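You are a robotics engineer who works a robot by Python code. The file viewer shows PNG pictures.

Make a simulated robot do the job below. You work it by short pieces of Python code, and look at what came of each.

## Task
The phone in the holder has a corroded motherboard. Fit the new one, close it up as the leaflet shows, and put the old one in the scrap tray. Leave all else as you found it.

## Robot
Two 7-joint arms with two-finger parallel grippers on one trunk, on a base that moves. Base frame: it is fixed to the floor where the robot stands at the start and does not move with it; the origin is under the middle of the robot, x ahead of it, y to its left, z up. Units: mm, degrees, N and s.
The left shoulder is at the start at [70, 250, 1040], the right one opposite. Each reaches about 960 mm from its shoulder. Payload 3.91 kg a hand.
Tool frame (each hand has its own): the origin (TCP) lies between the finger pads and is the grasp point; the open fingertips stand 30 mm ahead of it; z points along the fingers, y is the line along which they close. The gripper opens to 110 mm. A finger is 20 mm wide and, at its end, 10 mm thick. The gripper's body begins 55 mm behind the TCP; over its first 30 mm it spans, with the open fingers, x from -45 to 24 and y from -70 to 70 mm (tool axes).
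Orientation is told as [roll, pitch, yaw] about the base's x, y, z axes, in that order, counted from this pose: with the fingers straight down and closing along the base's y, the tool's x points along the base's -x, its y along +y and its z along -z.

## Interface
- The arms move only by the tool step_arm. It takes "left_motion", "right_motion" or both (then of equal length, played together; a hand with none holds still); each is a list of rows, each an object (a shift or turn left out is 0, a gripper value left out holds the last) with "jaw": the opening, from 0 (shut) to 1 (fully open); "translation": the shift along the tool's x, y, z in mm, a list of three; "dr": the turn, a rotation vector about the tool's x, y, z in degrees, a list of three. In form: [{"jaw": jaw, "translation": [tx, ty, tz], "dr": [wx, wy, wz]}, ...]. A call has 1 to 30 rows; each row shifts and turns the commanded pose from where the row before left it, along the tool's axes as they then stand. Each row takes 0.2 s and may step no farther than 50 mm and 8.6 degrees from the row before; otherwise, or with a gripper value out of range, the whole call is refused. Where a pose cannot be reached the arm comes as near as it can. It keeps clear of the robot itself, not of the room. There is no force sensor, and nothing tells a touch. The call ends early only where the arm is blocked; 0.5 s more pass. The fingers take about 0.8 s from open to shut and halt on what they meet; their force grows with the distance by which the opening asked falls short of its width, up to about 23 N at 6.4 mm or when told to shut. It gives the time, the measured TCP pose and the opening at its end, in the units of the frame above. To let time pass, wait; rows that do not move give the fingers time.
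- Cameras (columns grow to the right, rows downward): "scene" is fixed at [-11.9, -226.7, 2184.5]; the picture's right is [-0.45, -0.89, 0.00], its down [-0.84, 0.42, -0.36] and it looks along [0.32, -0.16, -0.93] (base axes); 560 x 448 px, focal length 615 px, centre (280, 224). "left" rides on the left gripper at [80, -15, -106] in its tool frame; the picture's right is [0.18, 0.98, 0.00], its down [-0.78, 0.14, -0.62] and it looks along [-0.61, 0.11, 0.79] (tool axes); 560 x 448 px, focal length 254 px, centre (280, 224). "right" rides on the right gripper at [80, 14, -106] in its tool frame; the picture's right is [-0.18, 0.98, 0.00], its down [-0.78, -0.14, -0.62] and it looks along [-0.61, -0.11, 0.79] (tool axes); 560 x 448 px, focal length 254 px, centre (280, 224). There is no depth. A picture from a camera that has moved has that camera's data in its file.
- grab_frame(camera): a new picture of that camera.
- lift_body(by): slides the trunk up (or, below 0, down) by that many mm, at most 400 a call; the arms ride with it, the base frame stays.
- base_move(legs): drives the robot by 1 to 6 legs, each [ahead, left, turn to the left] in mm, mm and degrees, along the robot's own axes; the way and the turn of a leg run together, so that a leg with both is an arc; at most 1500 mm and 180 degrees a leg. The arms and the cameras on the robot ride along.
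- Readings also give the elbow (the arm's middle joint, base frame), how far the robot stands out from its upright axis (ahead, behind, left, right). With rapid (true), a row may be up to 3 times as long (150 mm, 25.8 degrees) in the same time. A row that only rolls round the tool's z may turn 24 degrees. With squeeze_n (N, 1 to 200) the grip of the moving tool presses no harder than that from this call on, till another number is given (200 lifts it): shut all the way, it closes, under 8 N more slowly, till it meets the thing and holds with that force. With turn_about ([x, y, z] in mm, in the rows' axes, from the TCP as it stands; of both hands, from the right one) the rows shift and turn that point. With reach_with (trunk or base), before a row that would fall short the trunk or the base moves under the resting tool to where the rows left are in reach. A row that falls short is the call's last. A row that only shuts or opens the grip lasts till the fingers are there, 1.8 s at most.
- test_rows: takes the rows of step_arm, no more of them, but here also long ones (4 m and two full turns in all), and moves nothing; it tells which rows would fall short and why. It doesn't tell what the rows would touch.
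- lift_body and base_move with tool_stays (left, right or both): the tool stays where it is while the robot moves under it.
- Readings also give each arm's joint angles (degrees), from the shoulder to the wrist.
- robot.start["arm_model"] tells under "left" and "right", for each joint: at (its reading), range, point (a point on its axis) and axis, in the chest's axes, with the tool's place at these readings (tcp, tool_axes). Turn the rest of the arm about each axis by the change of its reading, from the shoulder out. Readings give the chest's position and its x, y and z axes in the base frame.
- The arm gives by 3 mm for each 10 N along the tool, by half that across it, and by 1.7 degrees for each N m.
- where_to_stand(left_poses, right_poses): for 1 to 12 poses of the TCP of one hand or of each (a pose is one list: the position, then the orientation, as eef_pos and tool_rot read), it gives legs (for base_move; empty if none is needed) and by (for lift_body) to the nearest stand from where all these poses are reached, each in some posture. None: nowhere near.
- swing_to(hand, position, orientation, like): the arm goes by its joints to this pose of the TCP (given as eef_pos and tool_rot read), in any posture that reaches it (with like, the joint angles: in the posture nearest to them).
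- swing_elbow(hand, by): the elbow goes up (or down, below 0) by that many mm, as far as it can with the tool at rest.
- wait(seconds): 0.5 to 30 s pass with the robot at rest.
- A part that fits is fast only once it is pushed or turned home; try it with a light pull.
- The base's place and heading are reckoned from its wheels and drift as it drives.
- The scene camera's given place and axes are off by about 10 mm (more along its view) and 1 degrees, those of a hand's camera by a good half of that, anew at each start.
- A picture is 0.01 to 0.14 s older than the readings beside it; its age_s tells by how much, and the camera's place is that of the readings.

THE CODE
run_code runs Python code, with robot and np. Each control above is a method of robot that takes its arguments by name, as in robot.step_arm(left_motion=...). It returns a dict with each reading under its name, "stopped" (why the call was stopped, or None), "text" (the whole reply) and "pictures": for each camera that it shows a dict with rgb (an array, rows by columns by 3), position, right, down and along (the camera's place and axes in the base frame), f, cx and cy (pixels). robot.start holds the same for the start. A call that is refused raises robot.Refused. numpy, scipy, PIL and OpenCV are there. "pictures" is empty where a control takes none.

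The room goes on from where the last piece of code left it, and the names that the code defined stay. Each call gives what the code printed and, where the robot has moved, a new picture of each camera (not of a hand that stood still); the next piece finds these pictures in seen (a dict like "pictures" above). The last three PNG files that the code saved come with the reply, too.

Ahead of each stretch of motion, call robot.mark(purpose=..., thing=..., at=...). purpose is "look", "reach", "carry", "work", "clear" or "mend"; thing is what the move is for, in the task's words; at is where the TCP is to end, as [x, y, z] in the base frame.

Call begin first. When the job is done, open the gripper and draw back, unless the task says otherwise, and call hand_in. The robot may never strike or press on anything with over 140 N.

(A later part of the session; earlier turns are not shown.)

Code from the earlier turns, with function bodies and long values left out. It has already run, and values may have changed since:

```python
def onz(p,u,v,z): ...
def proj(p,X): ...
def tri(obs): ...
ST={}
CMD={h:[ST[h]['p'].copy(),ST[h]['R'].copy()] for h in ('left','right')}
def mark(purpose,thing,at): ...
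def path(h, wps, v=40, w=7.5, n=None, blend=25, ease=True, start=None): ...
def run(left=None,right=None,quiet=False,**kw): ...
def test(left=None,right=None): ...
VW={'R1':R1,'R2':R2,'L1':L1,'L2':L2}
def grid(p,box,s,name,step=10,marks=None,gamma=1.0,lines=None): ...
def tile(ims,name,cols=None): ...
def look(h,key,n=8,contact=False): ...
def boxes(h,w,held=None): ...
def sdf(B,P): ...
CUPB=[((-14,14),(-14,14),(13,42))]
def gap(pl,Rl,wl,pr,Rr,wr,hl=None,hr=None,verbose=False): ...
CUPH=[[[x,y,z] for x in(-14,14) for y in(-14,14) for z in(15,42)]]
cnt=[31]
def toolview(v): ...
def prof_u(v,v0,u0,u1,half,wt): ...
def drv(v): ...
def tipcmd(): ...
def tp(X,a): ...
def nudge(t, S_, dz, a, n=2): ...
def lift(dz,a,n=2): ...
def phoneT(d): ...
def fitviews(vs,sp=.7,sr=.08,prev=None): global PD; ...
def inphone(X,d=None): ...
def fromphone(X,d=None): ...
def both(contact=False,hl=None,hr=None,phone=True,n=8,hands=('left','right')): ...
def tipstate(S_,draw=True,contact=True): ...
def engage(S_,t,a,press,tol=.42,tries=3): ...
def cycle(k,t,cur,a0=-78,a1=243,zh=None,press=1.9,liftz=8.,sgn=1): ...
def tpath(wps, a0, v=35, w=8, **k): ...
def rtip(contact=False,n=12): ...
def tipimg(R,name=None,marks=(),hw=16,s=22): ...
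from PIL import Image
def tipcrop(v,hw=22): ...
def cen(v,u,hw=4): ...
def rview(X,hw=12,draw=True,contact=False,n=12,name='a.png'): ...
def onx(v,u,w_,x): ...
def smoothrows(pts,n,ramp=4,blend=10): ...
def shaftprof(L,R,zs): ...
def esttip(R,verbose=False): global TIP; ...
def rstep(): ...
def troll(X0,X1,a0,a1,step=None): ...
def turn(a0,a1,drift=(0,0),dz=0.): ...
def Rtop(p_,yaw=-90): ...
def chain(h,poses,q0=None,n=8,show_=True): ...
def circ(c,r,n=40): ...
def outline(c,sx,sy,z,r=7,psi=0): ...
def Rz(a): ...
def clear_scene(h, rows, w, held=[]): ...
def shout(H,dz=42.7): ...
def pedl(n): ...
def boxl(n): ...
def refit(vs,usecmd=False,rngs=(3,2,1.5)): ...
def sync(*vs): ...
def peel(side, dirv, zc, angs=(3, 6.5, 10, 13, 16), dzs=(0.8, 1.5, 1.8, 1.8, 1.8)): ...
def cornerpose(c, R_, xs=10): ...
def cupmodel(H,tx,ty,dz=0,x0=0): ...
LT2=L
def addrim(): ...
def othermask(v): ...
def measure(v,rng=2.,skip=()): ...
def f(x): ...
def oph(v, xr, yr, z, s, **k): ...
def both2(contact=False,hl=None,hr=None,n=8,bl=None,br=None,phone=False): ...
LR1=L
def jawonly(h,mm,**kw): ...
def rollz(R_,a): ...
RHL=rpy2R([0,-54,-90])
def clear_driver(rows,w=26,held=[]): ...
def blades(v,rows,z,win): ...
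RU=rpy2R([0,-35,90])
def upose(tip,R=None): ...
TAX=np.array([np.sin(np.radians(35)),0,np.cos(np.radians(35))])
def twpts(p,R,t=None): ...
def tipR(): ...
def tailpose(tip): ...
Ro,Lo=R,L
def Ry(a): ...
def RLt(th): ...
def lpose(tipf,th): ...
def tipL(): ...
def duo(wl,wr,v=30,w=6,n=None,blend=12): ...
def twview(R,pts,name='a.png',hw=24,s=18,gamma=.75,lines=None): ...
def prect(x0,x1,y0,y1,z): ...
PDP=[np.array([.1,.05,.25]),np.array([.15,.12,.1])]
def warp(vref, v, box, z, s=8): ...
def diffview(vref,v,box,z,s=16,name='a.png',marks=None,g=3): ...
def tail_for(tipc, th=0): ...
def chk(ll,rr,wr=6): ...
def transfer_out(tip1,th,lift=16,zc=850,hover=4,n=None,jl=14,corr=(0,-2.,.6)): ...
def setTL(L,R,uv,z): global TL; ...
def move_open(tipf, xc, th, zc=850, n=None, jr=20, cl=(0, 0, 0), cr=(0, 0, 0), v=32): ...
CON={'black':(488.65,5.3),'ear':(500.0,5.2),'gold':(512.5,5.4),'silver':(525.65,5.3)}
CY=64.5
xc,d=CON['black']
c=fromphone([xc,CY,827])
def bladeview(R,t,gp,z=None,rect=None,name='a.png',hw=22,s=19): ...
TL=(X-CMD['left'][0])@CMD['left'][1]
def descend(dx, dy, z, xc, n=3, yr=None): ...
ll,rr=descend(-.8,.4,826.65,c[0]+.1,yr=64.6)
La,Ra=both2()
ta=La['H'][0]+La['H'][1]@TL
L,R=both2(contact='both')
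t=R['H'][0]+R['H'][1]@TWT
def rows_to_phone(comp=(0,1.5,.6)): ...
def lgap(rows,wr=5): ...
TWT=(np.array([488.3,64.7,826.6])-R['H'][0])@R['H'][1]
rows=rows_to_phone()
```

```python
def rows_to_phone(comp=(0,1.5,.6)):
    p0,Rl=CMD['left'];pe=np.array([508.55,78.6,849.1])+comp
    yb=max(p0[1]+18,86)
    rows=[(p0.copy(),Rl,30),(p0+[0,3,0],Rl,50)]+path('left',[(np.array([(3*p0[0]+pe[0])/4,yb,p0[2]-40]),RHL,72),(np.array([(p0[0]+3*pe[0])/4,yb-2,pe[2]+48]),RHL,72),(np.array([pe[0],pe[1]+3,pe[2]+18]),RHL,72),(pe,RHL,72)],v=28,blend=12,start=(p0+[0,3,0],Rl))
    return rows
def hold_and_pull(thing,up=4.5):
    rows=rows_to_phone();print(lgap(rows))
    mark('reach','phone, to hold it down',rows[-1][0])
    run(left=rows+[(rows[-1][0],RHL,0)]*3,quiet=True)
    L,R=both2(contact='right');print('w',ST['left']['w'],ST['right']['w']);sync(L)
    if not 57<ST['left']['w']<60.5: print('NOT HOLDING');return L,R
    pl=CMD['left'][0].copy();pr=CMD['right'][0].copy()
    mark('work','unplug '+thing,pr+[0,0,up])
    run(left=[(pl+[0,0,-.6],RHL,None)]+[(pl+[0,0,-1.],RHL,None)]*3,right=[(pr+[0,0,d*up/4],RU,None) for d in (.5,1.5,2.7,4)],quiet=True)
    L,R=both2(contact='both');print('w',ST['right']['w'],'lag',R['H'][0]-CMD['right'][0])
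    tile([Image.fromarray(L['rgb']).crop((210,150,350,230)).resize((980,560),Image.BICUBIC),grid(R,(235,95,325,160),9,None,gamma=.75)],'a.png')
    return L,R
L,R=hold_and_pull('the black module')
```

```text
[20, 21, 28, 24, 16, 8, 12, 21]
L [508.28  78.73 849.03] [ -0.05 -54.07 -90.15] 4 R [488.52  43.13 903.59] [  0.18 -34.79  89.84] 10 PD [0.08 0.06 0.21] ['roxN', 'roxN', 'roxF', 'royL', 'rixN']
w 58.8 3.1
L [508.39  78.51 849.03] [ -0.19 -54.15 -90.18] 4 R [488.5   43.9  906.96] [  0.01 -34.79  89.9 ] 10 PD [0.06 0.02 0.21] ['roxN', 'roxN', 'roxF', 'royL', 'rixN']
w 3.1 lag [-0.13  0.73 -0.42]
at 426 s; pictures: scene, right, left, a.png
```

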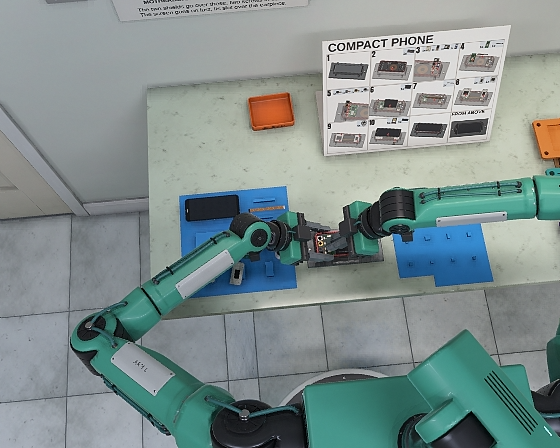

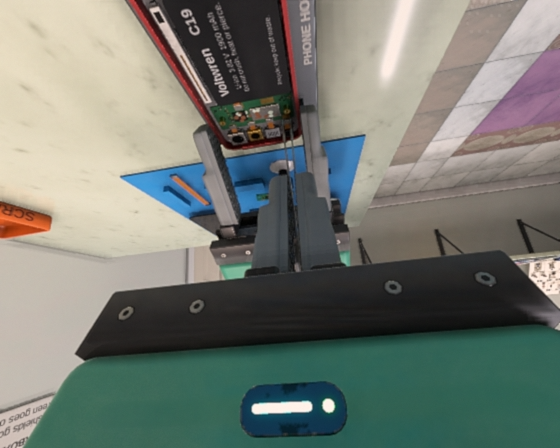

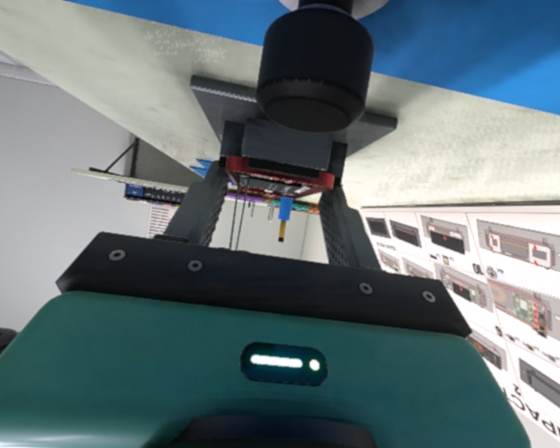

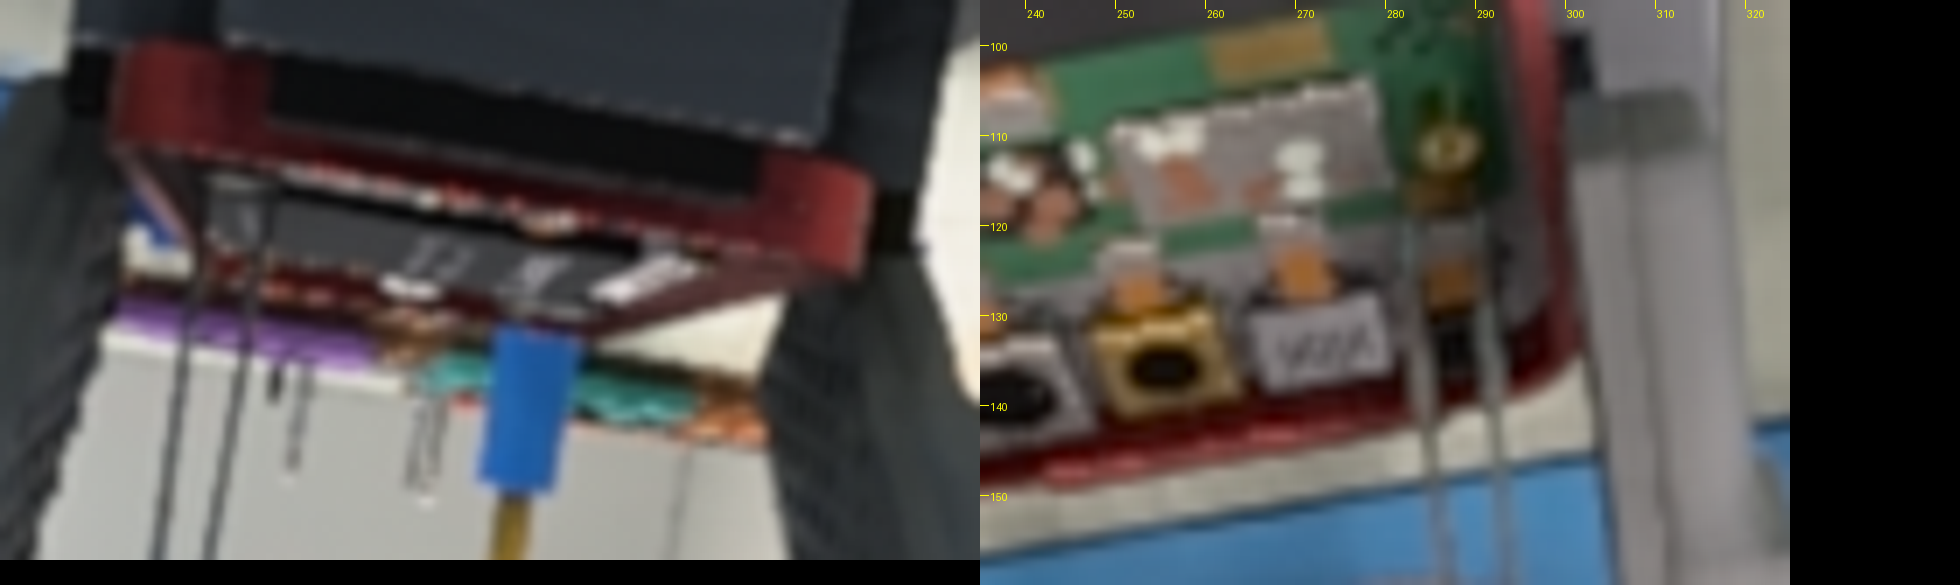

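```python
R=look('right','Rx',24,contact=True);L=look('left','Lx',24,contact=True);refit([L,R],usecmd=True)
k='R%d'%(cnt[0]-2);Rb=VW[k]
tile([grid(Rb,(272,108,302,146),22,None,step=5,gamma=.55),grid(R,(272,108,302,146),22,None,step=5,gamma=.55)],'a.png')
Lb=VW['L%d'%(cnt[0]-1)]
tile([grid(Lb,(225,160,265,195),20,None,step=5,gamma=.55),grid(L,(225,160,265,195),20,None,step=5,gamma=.55)],'b.png')
```

```text
at 426 s; pictures: a.png, b.png
```

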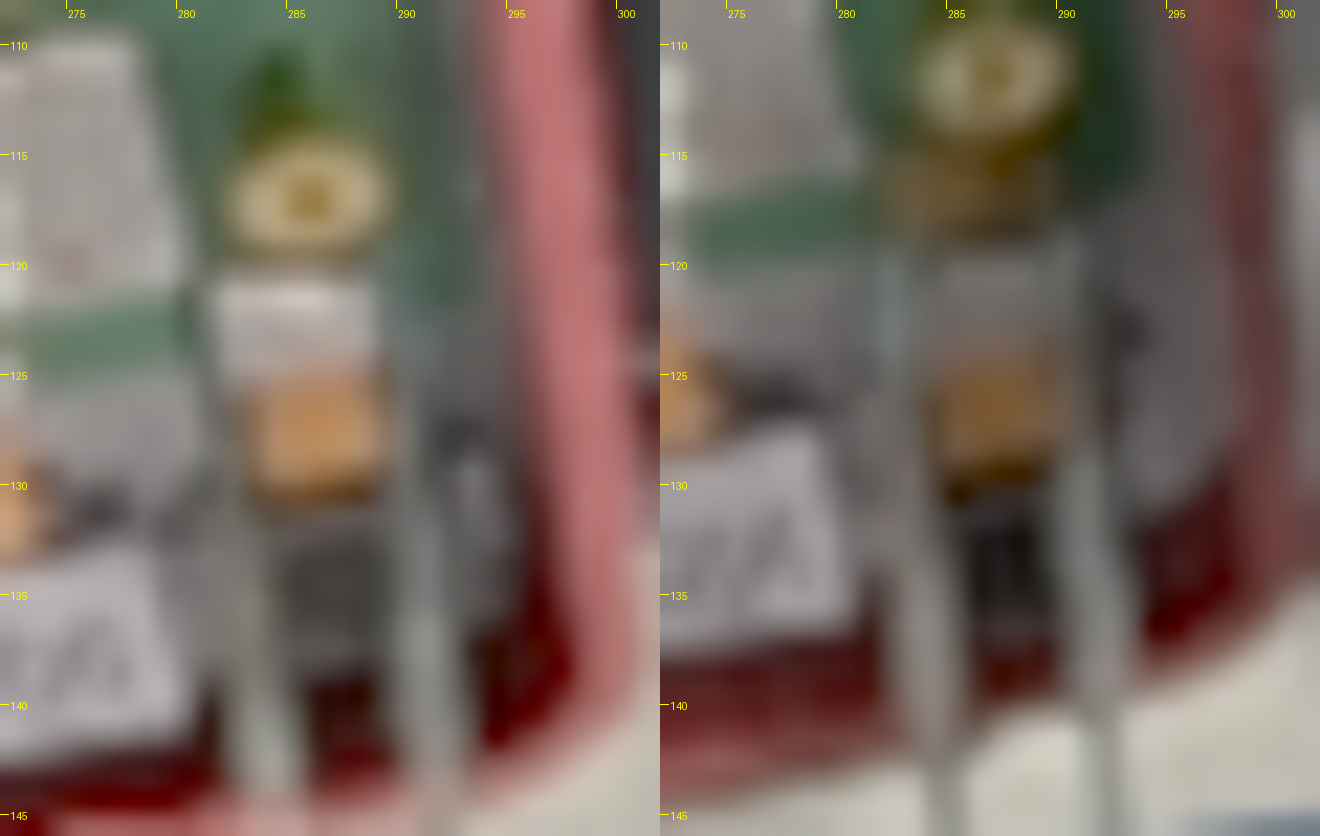

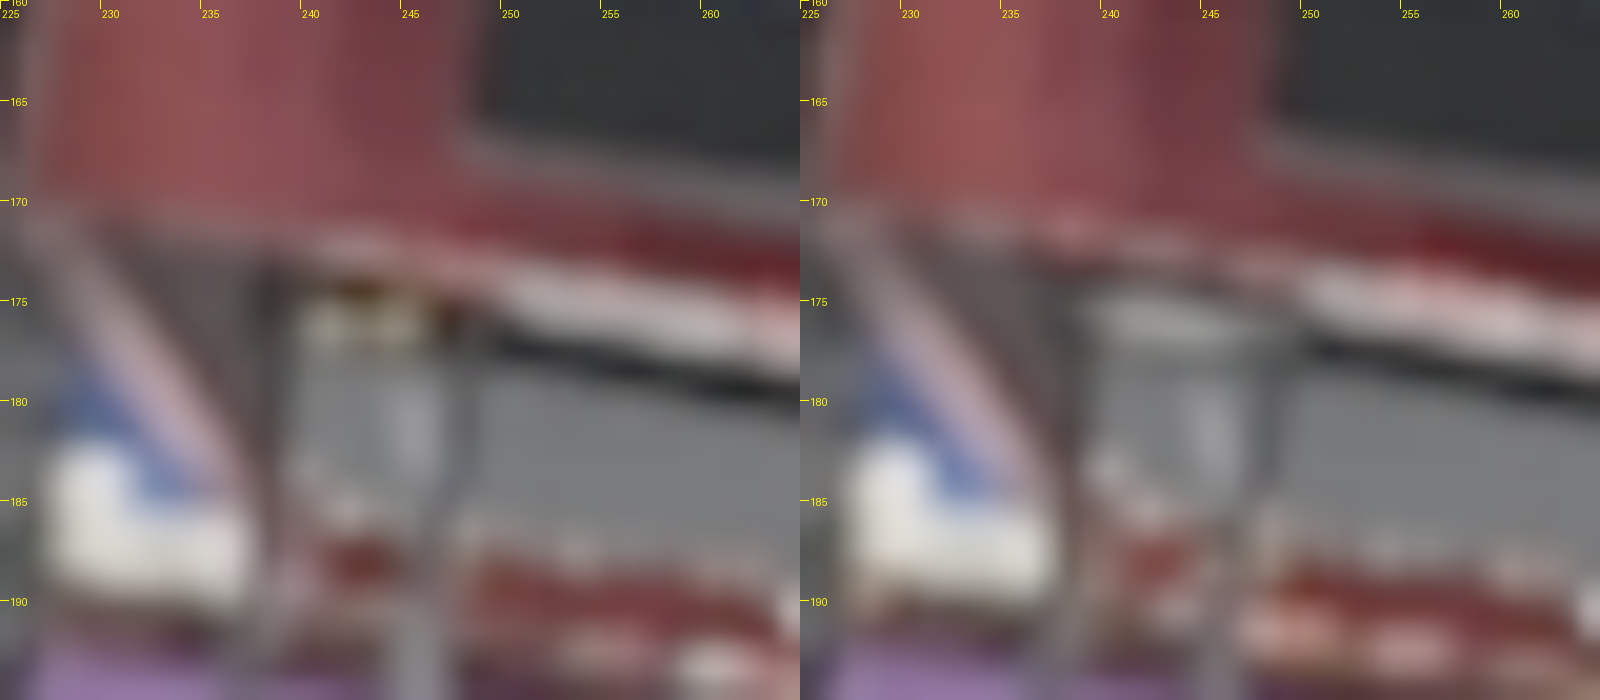

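```python
MODP={'black':np.array([434,158,804.2]),'ear':np.array([458,158,804.2]),'gold':np.array([552,158,804.2]),'silver':np.array([578,158,804.2])}
def carry_out(nm,th=1.8,n=8,corr=(0,-1.,-.5)):
    ll,rr=transfer_out(MODP[nm],th,n=n,hover=5,corr=corr)
    print([round(gap(a[0],a[1],a[2] or 1,b[0],b[1],4)) for a,b in zip(ll,rr)],max(np.linalg.norm(x[i+1][0]-x[i][0]) for x in (ll,rr) for i in range(len(x)-1)))
    return ll,rr
ll,rr=carry_out('black');test(left=ll,right=rr)
def cupgap(h,rows,w=72):
    P=np.array([[505.3,168.3,z] for z in np.arange(803,868,4.)]);o=[]
    for p,R_,j in rows:
        w=j or w;o.append(round(sdf(boxes(h,w),(P-p)@R_).min()-13))
    return o
print(cupgap('left',ll),cupgap('right',rr,4));print(CUPB,CUPH)
```

```text
[32, 35, 31, 24, 13, 14, 19, 28, 19, 19, 19] 35.67336491974391
every row is in reach
[-10, -8, 3, 15, 33, 43, 54, 72, 79, 69, 64] [90, 92, 94, 88, 75, 63, 54, 49, 47, 46, 43]
[((-14, 14), (-14, 14), (13, 42))] [[[-14, -14, 15], [-14, -14, 42], [-14, 14, 15], [-14, 14, 42], [14, -14, 15], [14, -14, 42], [14, 14, 15], [14, 14, 42]]]
at 426 s; pictures: scene
```

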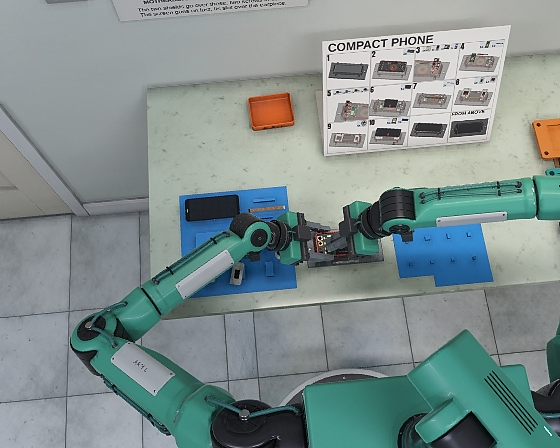

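```python
def go_out(nm,ll,rr):
    mark('carry',nm+' module to the mat',rr[-1][0])
    run(left=ll,right=rr,quiet=True)
    L,R=both2();print('arrive',L['H'][0]-CMD['left'][0],R['H'][0]-CMD['right'][0])
    t=R['H'][0]+R['H'][1]@TWT;ax=-R['H'][1]@TAX;print(t,tail_for(t,1.8),ST['right']['w'])
    tile([grid(L,(250,130,310,210),10,None,marks=[proj(L,t+ax*s) for s in (100,107,111,120)]),grid(R,(262,105,312,150),18,None,step=5,gamma=.75,marks=[proj(R,t)])],'a.png')
    return L,R
L,R=go_out('black',ll,rr)
```

```text
L [433.87 175.31 944.56] [  3.47 -54.02 -92.99] 7 R [434.05 137.27 884.93] [  0.09 -34.73  89.87] 21 PD [ 0.1  -0.34  0.26] ['roxF', 'rixN', 'riyL', 'royL', 'rixN']
arrive [ 0.67 -0.08 -0.85] [ 0.2   0.89 -0.87]
[434.13 158.53 808.23] [433.32 176.92 944.94] 3.1
at 429 s; pictures: scene, right, left, a.png
```

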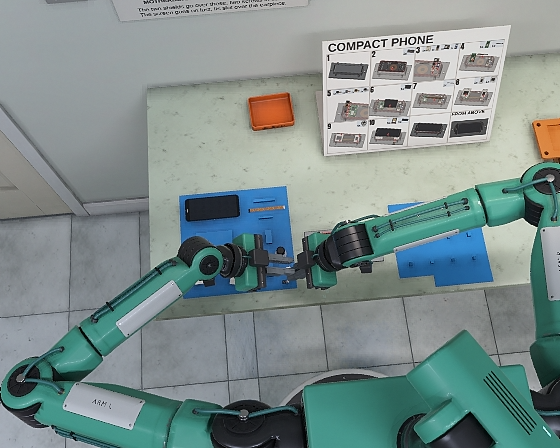

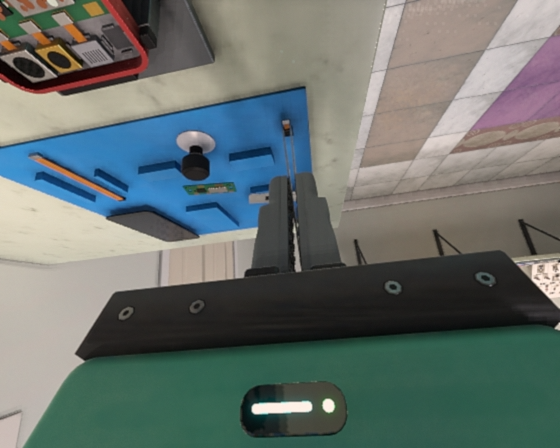

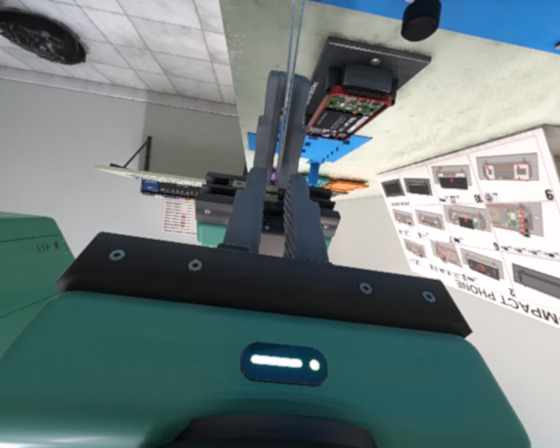

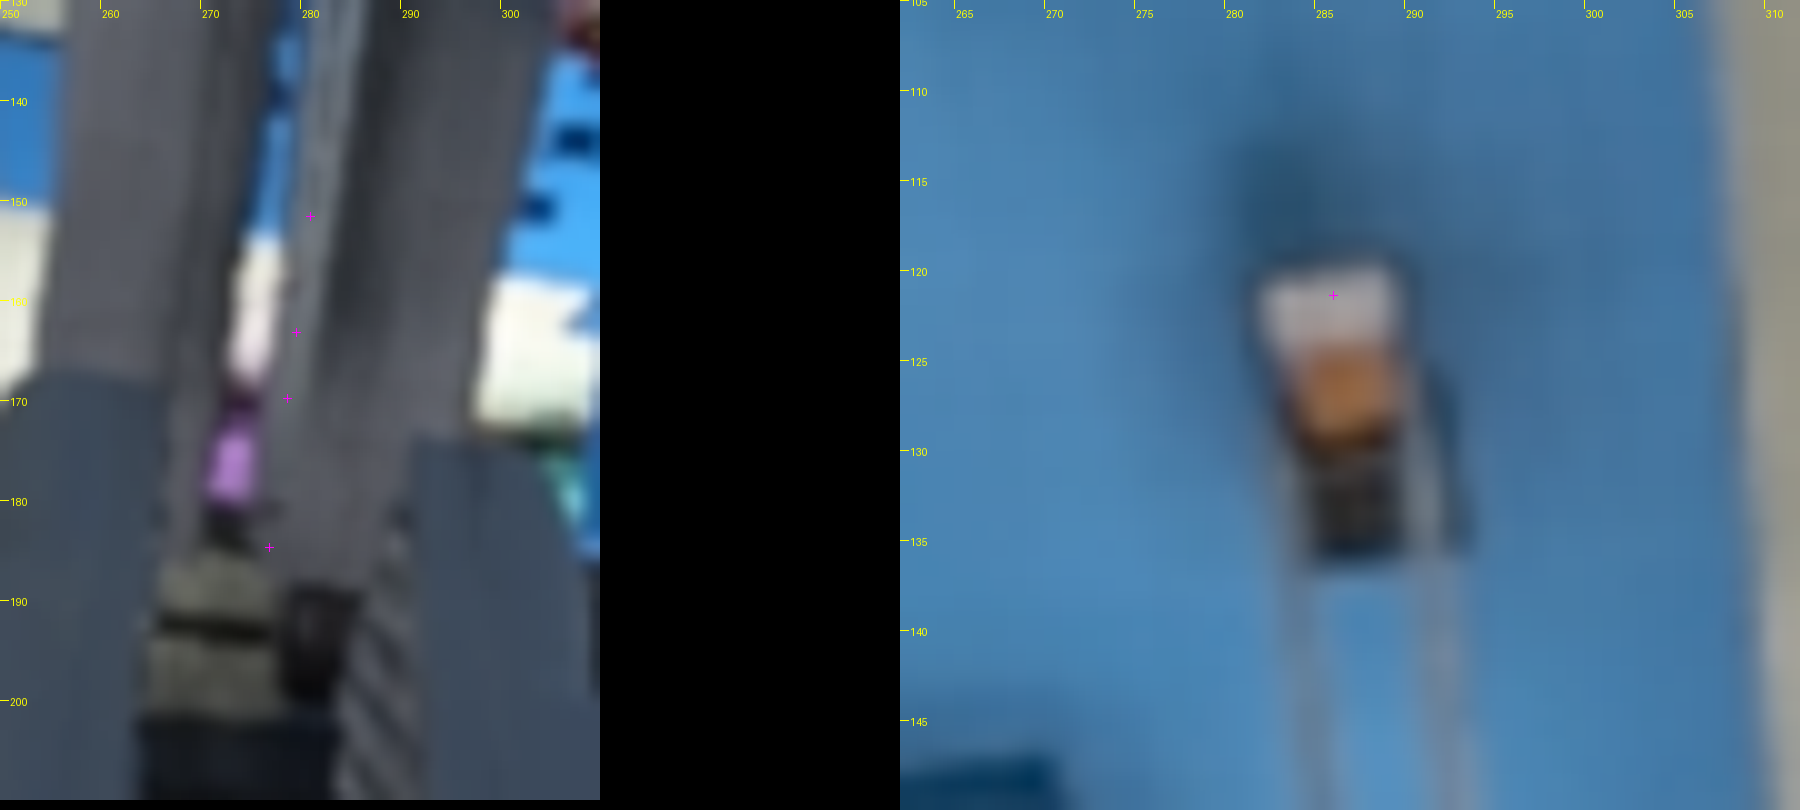

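```python
NEST1=look('right','NEST1',16);refit([NEST1],usecmd=True)
grid(NEST1,(0,0,170,110),9,'b.png',step=10,gamma=.7)
MODV={}
def setdown(nm,L,R,z,th=1.8,dx=0,jr=20):
    sync(L,R)
    t=R['H'][0]+R['H'][1]@TWT;dz=z-t[2];te=t+[0,0,dz]
    pr=CMD['right'][0].copy();pt=tail_for(te+[dx,0,0],th);pl=CMD['left'][0].copy()
    ll=[(pl+(pt-pl)*.6,RLt(th),8),(pt,RLt(th),8),(pt,RLt(th),0),(pt,RLt(th),0)]
    rr=[(pr+[0,0,dz*.6],RU,None),(pr+[0,0,dz],RU,None)]
    run(left=ll,right=rr,quiet=True);print('left w',ST['left']['w'])
    La,Ra=both2(contact='both')
    if not .5<ST['left']['w']<2.5: print('TAIL?');return La,Ra,None
    mark('clear',nm+', let go',CMD['right'][0])
    jawonly('right',jr)
    L,R=both2()
    t=Ra['H'][0]+Ra['H'][1]@TWT;print(t);MODV[nm]=dict(tip=t,view=R,held=Ra)
    tile([grid(Ra,(262,105,312,150),17,None,step=5,gamma=.75,marks=[proj(Ra,t)]),grid(R,(262,105,312,150),17,None,step=5,gamma=.75,marks=[proj(R,t)])],'a.png')
    return L,R,t
PDP[1]=np.array([.15,.08,.1])
L,R,t=setdown('black',L,R,804.3)
```

```text
left w 1.2
L [433.43 177.3  941.04] [  3.3  -54.11 -92.85] 7 R [434.06 137.42 881.78] [  0.04 -34.68  89.95] 19 PD [ 0.09 -0.16  0.29] ['roxF', 'rixN', 'riyL', 'royL', 'rixN']
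right jaw 20 w 20.1 dt 0.6
L [433.32 177.71 941.48] [  3.23 -54.1  -92.79] 6 R [434.09 137.41 880.8 ] [  0.08 -34.64  89.96] 18 PD [ 0.07 -0.13  0.3 ] ['roxF', 'rixN', 'royL', 'rixN']
[434.19 158.62 805.06]
at 431 s; pictures: scene, right, left, b.png, a.png
```

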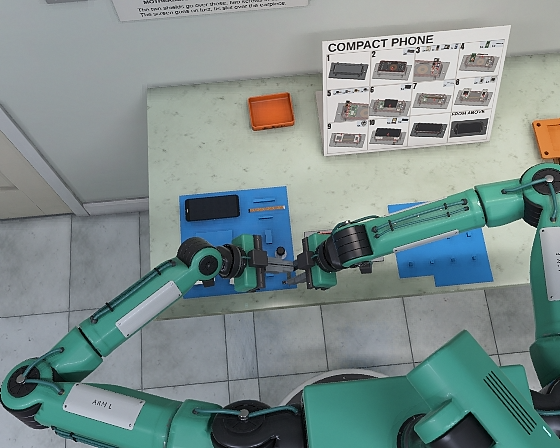

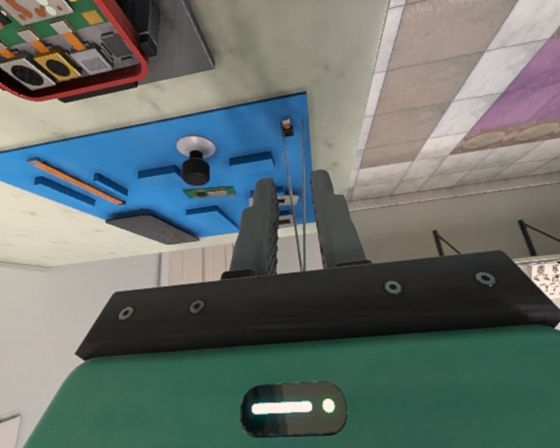

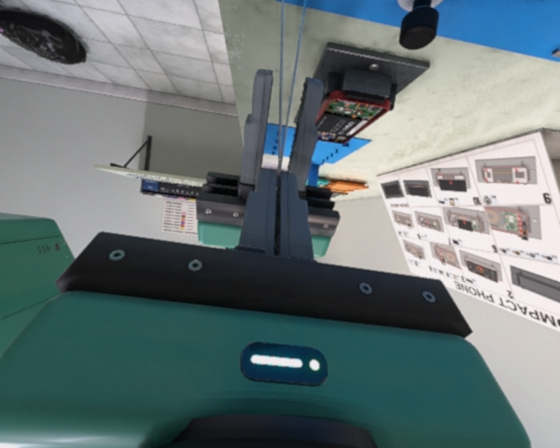

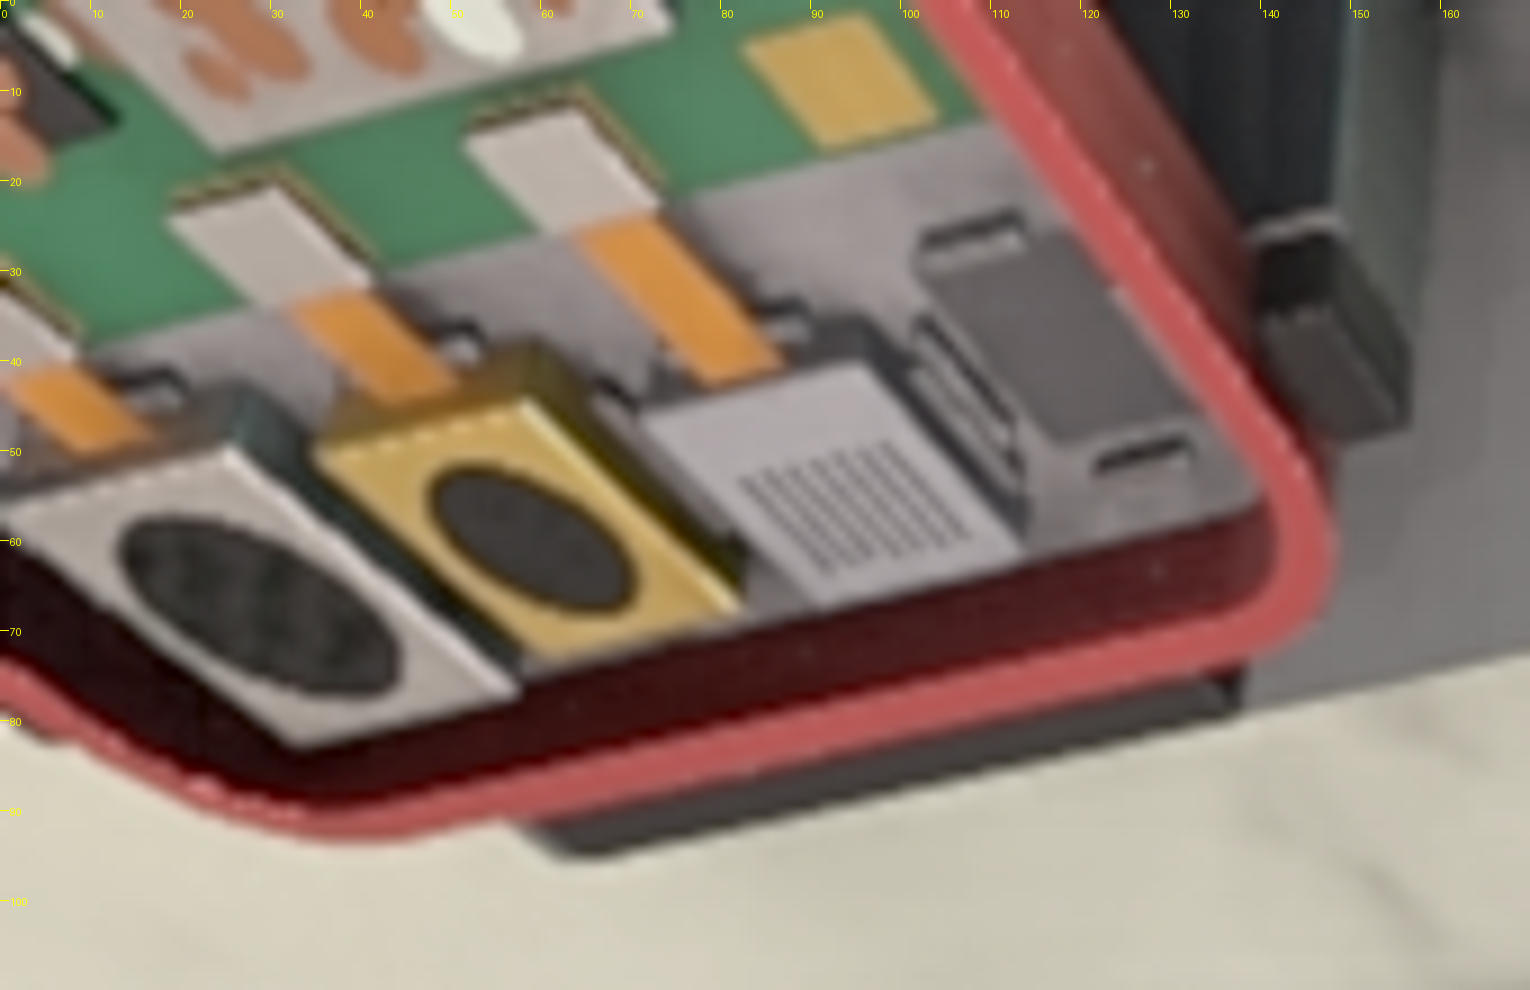

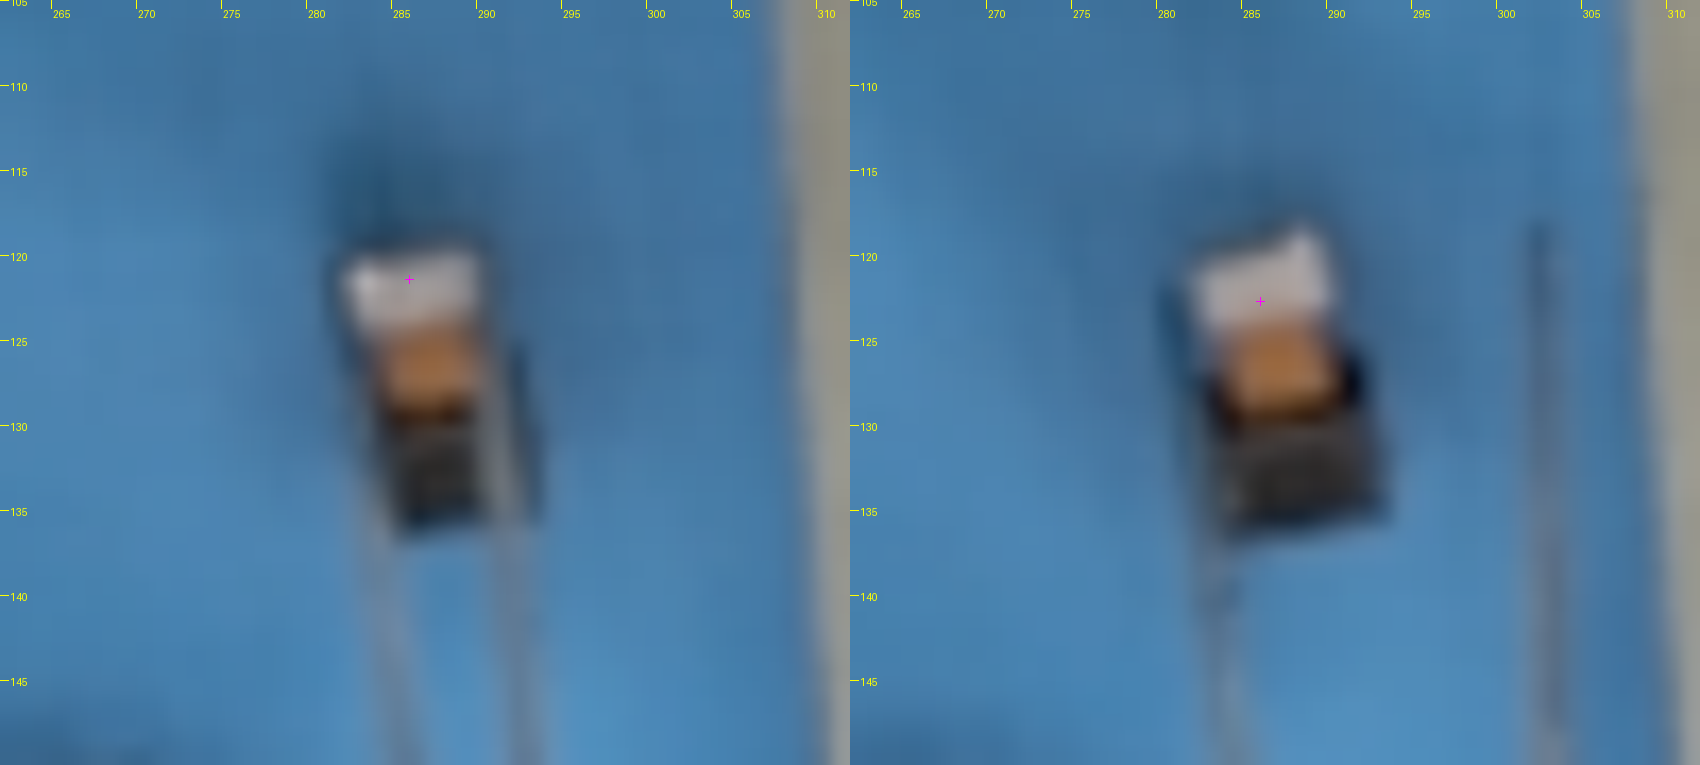

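```python
def ph_tri(obs):
    X,e=tri(obs);return inphone(X).round(2),e
N=NEST1;print(N['position'],N['PD'])
def LTu(x,y,z=829.,v=LT2): return proj(v,fromphone([x,y,z],v['PD']))
# corners read in NEST1 (a), and in the LT2 ortho at z=829 (b)
for nm,uv,xy in (('ear top near-left',(71.2,45.3),(505.0,72.4)),('ear top near-right',(95.5,40.1),(494.6,72.4)),('ear top far-right',(113.6,61.1),(494.6,81.1)),('gold near-left',(35,50.5),(518.0,70.2)),('gold near-right',(58.6,44.4),(507.6,70.2)),('gold far-right',(82.3,67.4),(507.6,80.3)),('silver near right',(25.6,49.4),(520.3,69.2)),('silver far right',(57.8,76.7),(520.3,81.2)),('silver far left',(33.3,83),(532,81.2)),('ear conn near-left',(51.5,16),(502.5,62.8)),('ear conn near-right',(63.2,12.8),(497.4,62.8)),('ear conn far right',(73.5,23.5),(497.4,66.5)),('gold conn near-left',(18.6,24.4),(515.1,62.8)),('can far-left',(24.6,17.2),(510.8,61.5))):
    print(nm,ph_tri([(N,*uv),(LT2,*LTu(*xy))]))
for z in (825.5,826,826.5,827):
    print(z,'pad',[inphone(onz(N,u,v,z)).round(1)[:2] for u,v in ((82.5,5.2),(95.4,1.2),(104.3,13),(91.8,16.8))],'edge',[inphone(onz(N,u,v,z)).round(1)[:2] for u,v in ((110,13.3),(76,22),(44,30))])
```

```text
[426.32  14.21 926.19] [ 0.05 -0.31  0.26]
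ear top near-left (array([505.55,  72.84, 827.61]), [0.14, 0.14])
ear top near-right (array([495.16,  72.87, 828.22]), [0.27, 0.27])
ear top far-right (array([495.26,  81.57, 828.15]), [0.34, 0.34])
gold near-left (array([518.42,  70.79, 828.94]), [0.08, 0.08])
gold near-right (array([508.1 ,  70.75, 829.15]), [0.24, 0.24])
gold far-right (array([508.29,  80.71, 828.82]), [0.39, 0.39])
silver near right (array([520.78,  69.69, 829.14]), [0.23, 0.23])
silver far right (array([520.84,  81.69, 829.14]), [0.23, 0.23])
silver far left (array([532.46,  81.67, 829.43]), [0.22, 0.22])
ear conn near-left (array([502.94,  63.21, 827.43]), [0.06, 0.06])
ear conn near-right (array([497.95,  63.14, 827.89]), [0.29, 0.29])
ear conn far right (array([497.98,  66.8 , 827.56]), [0.3, 0.3])
gold conn near-left (array([515.69,  63.11, 827.38]), [0.1, 0.1])
can far-left (array([511.4 ,  61.76, 827.42]), [0.19, 0.19])
825.5 pad [array([491.9,  63.5]), array([487. ,  63.4]), array([487. ,  67.1]), array([492. ,  67.2])] edge [array([485.3,  67.6]), array([498.5,  67.5]), array([511.3,  67.3])]
826 pad [array([491.6,  63.3]), array([486.7,  63.2]), array([486.7,  66.8]), array([491.6,  66.9])] edge [array([485. ,  67.3]), array([498.1,  67.2]), array([510.9,  67.1])]
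826.5 pad [array([491.3,  63. ]), array([486.4,  62.9]), array([486.4,  66.5]), array([491.3,  66.7])] edge [array([484.7,  67. ]), array([497.8,  66.9]), array([510.5,  66.8])]
827 pad [array([490.9,  62.8]), array([486.1,  62.7]), array([486.1,  66.3]), array([491. ,  66.4])] edge [array([484.4,  66.8]), array([497.4,  66.7]), array([510. ,  66.5])]
at 431 s; pictures: none, as the robot has not moved
```

```python
def phv(v):
    Q,q=phoneT(v['PD']);w_=dict(v);w_['position']=(v['position']-q)@Q
    for a in ('right','down','along'): w_[a]=v[a]@Q
    return w_
print(LT2['PD'],LR1['PD'],Ro['PD'],N['PD'])
Np,Tp=phv(N),phv(LT2)
for nm,uv,xy in (('ear top near-left',(71.2,45.3),(505.0,72.4)),('ear top near-right',(95.5,40.1),(494.6,72.4)),('ear top far-right',(113.6,61.1),(494.6,81.1)),('gold near-left',(35,50.5),(518.0,70.2)),('gold near-right',(58.6,44.4),(507.6,70.2)),('gold far-right',(82.3,67.4),(507.6,80.3)),('silver near right',(25.6,49.4),(520.3,69.2)),('silver far right',(57.8,76.7),(520.3,81.2)),('silver far left',(33.3,83),(532,81.2)),('ear conn near-left',(51.5,16),(502.5,62.8)),('ear conn near-right',(63.2,12.8),(497.4,62.8)),('ear conn far right',(73.5,23.5),(497.4,66.5)),('gold conn near-left',(18.6,24.4),(515.1,62.8)),('can far-left',(24.6,17.2),(510.8,61.5))):
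    X,e=tri([(Np,*uv),(Tp,*proj(Tp,[*xy,829.]))]);print(nm,X.round(2),e)
rim=[prect(478.7,538.33,-47.06,85.48,832.3),prect(481,536.2,-44.7,83.1,832.3)]
grid(N,(0,0,170,110),9,'b.png',step=10,gamma=.7,lines=[proj(Np,np.array([[481,50,832.3],[481,83.1,832.3],[536.2,83.1,832.3],[536.2,60,832.3]])),proj(Np,np.array([[478.7,50,832.3],[478.7,85.48,832.3],[538.33,85.48,832.3],[538.33,60,832.3]])),proj(Np,np.array([[485,83.1,825.5],[530,83.1,825.5]]))])
```

```text
[0.2  0.57 0.05] [0.26 0.   0.18] [ 0.13 -0.06  0.26] [ 0.05 -0.31  0.26]
ear top near-left [504.99  72.38 828.49] [0.06, 0.06]
ear top near-right [494.65  72.36 829.14] [0.07, 0.07]
ear top far-right [494.72  80.99 829.08] [0.16, 0.16]
gold near-left [517.82  70.39 829.74] [0.12, 0.12]
gold near-right [507.54  70.31 830.  ] [0.03, 0.03]
gold far-right [507.7   80.2  829.67] [0.21, 0.21]
silver near right [520.17  69.31 829.92] [0.02, 0.02]
silver far right [520.2   81.23 829.92] [0.05, 0.05]
silver far left [531.78  81.25 830.16] [0.04, 0.04]
ear conn near-left [502.43  62.8  828.32] [0.16, 0.16]
ear conn near-right [497.45  62.71 828.8 ] [0.07, 0.07]
ear conn far right [497.47  66.36 828.47] [0.09, 0.09]
gold conn near-left [515.12  62.75 828.2 ] [0.12, 0.12]
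can far-left [510.85  61.39 828.26] [0.04, 0.04]
at 431 s; pictures: b.png
```

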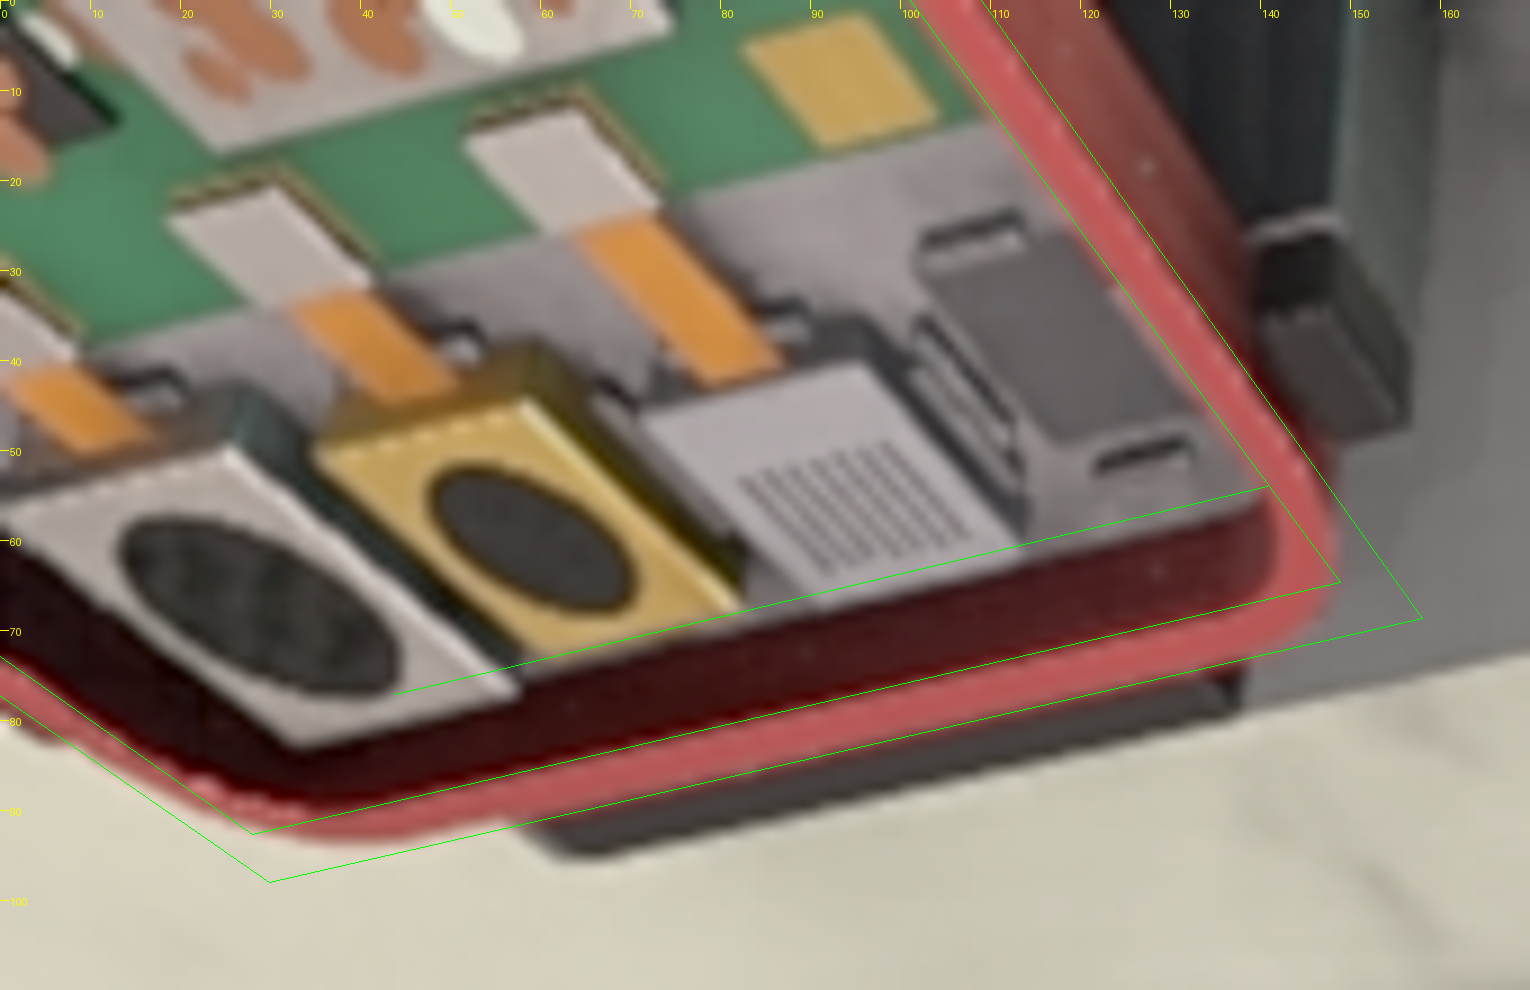

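```python
PDP[0]=np.array([.08,0,.25]);PDP[1]=np.array([.15,.12,.1])
sync(L,R)
def setTL2(R,uf,um,z):
    global TL
    Xf=onz(R,*uf,z)+[-.55,.75,0];Xm=onz(R,*um,z+.1)+[14.05,.75,0];X=(Xf+Xm)/2
    TL=(X-CMD['left'][0])@CMD['left'][1];print('fixed',Xf,'from moving',Xm,'TL',TL,'tail',CMD['left'][0]+CMD['left'][1]@[10,0,30])
setTL2(R,(280.5,121.5),(302.4,118.0),804.9)
def approach_con(nm,cl,cr,th=1.8,z=831.5):
    global xc,d,c
    xc,d=CON[nm];c=fromphone([xc,CY,827])
    ll,rr=move_open([c[0]+d/2+1.0,c[1],z],c[0],th,cl=cl,cr=cr,zc=848)
    print([round(gap(a[0],a[1],1,b[0],b[1],20)) for a,b in zip(ll,rr)],[np.round(a[0]+a[1]@TL) for a in ll])
    mark('reach','plug of the %s module, with the tweezers'%nm,rr[-1][0])
    run(left=ll,right=rr,quiet=True)
    L,R=both2();print('arrive',L['H'][0]-CMD['left'][0],R['H'][0]-CMD['right'][0])
    sync(L,R);t=tipL();print(t,'target',c[0]+d/2+.8,c[1])
    bladeview(R,t,13.5,rect=[prect(xc-d/2,xc+d/2,62.7,66.4,828.2)])
    return L,R
L,R=approach_con('ear',(.3,0,0),(.2,.8,-.5))
```

```text
fixed [437.23 157.37 804.9 ] from moving [437.02 157.74 805.  ] TL [98.65 -0.48 96.59] tail [434.13 159.32 915.77]
[19, 19, 19, 19, 19, 19] [array([440., 154., 818.]), array([451., 138., 836.]), array([466., 117., 846.]), array([483.,  94., 846.]), array([498.,  72., 840.]), array([504.,  64., 832.])]
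L [499.87  84.3  967.93] [  3.01 -54.06 -92.68] 8 R [499.42  42.18 908.63] [  0.08 -34.78  89.98] 14 PD [-0.   -0.05  0.26] ['roxN', 'roxF', 'royR', 'roxN', 'roxF', 'royL']
arrive [-0.06 -0.19 -0.1 ] [-0.46 -1.33  1.03]
[503.67  64.14 831.4 ] target 503.23719732887866 64.32883739597601
at 432 s; pictures: scene, right, left, a.png
```

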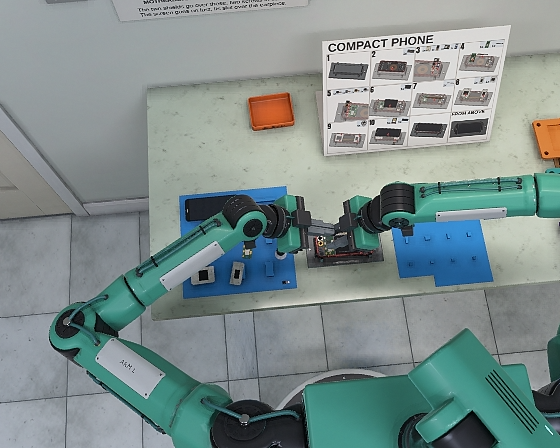

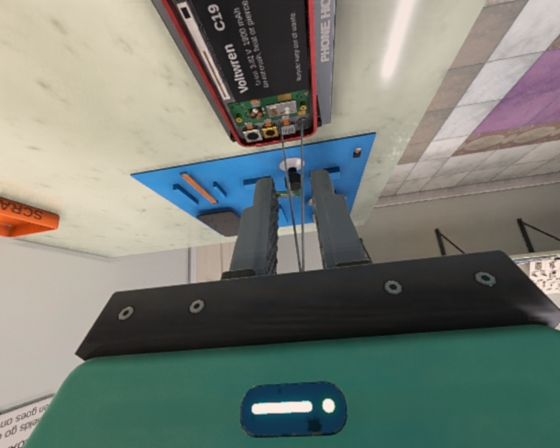

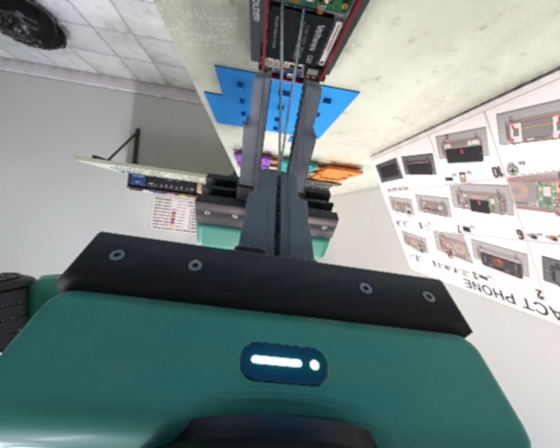

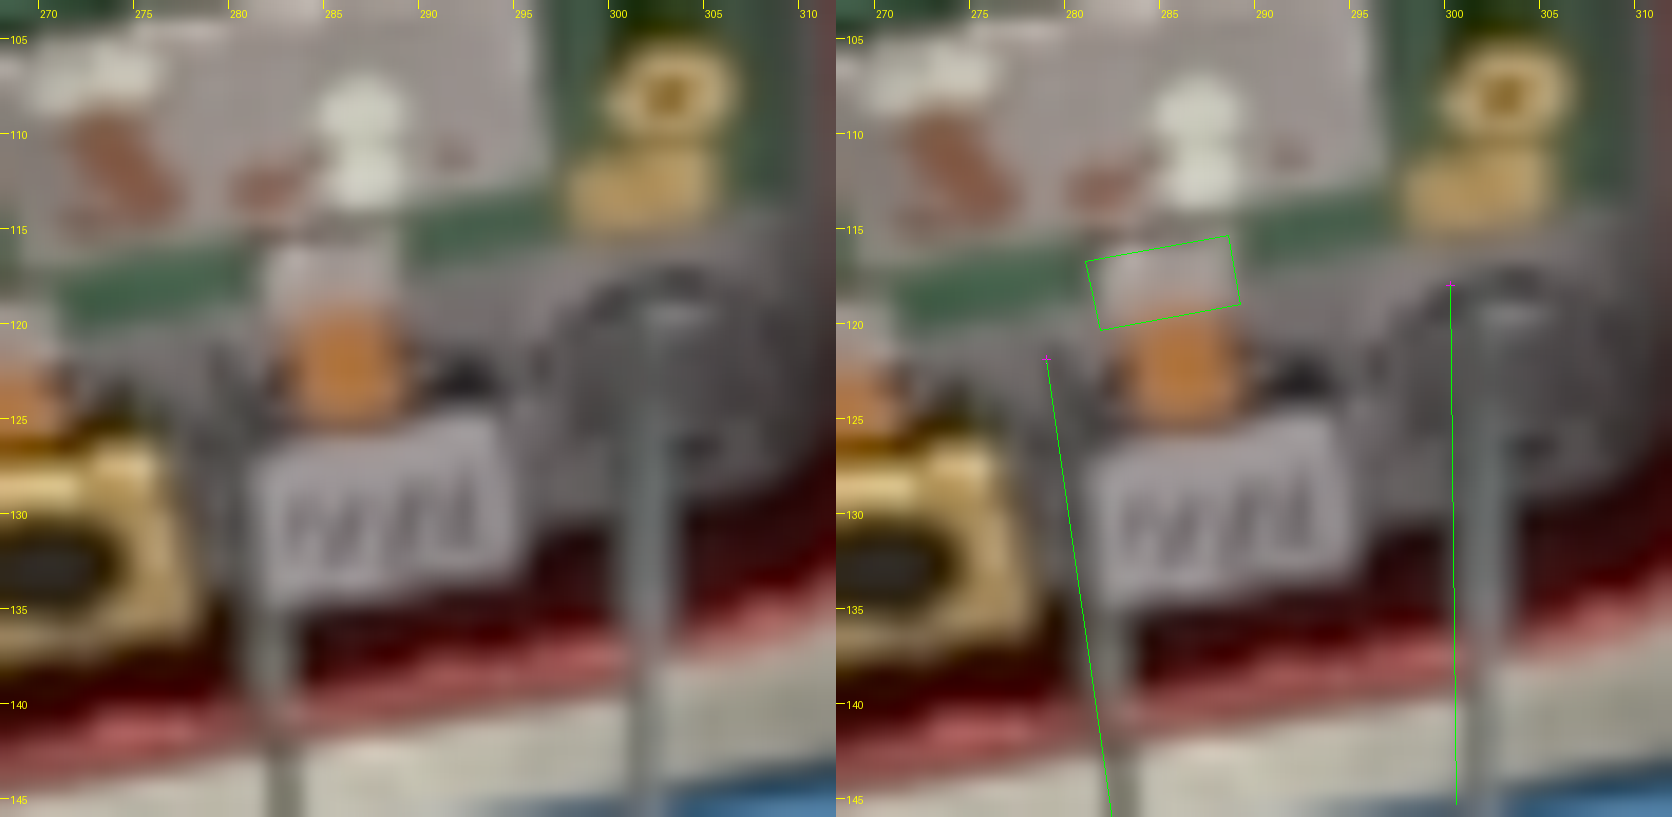

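```python
def pinch(nm,dx,dy,z=826.4,dxc=-.2):
    global TWT
    ll,rr=descend(dx,dy,z,c[0]+dxc)
    rr=[(p,R_,10) for p,R_,_ in rr]
    mark('work','pinch the plug of the %s module'%nm,rr[-1][0])
    run(left=ll,right=rr,quiet=True)
    La,Ra=both2(contact='left');ta=La['H'][0]+La['H'][1]@TL;print('tip',ta,'lag',La['H'][0]-CMD['left'][0],Ra['H'][0]+Ra['H'][1]@TWT)
    jawonly('right',0)
    L,R=both2(contact='both');tb=L['H'][0]+L['H'][1]@TL;tr=R['H'][0]+R['H'][1]@TWT;print(tb,tr)
    box=(266,106,310,146)
    tile([grid(Ra,box,19,None,step=5,gamma=.75,marks=proj(Ra,np.array([ta+[.55,-.75,0]]))),grid(R,box,19,None,step=5,gamma=.75,marks=proj(R,np.array([tr+[3.2,-.75,0],tr+[-3.2,-.75,0]])))],'a.png')
    return L,R
L,R=pinch('ear',-.4,.3)
```

```text
L [499.97  84.4  963.11] [  3.09 -54.1  -92.71] 7 R [499.26  43.03 903.15] [ -0.36 -34.67  90.19] 14 PD [ 0.03 -0.04  0.23] ['roxN', 'roxF', 'royR', 'roxN', 'roxF', 'royL']
tip [503.74  63.88 826.64] lag [ 0.51 -0.21  0.18] [499.81  64.21 826.43]
right jaw 0 w 3.1 dt 0.6
L [499.49  84.36 963.54] [  2.94 -54.08 -92.64] 5 R [499.73  43.6  902.86] [ -0.36 -34.65  90.14] 13 PD [-0.   -0.    0.24] ['roxN', 'roxF', 'roxN', 'roxF', 'royL']
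[503.03  63.91 827.05] [500.3   64.76 826.14]
at 434 s; pictures: scene, right, left, a.png
```

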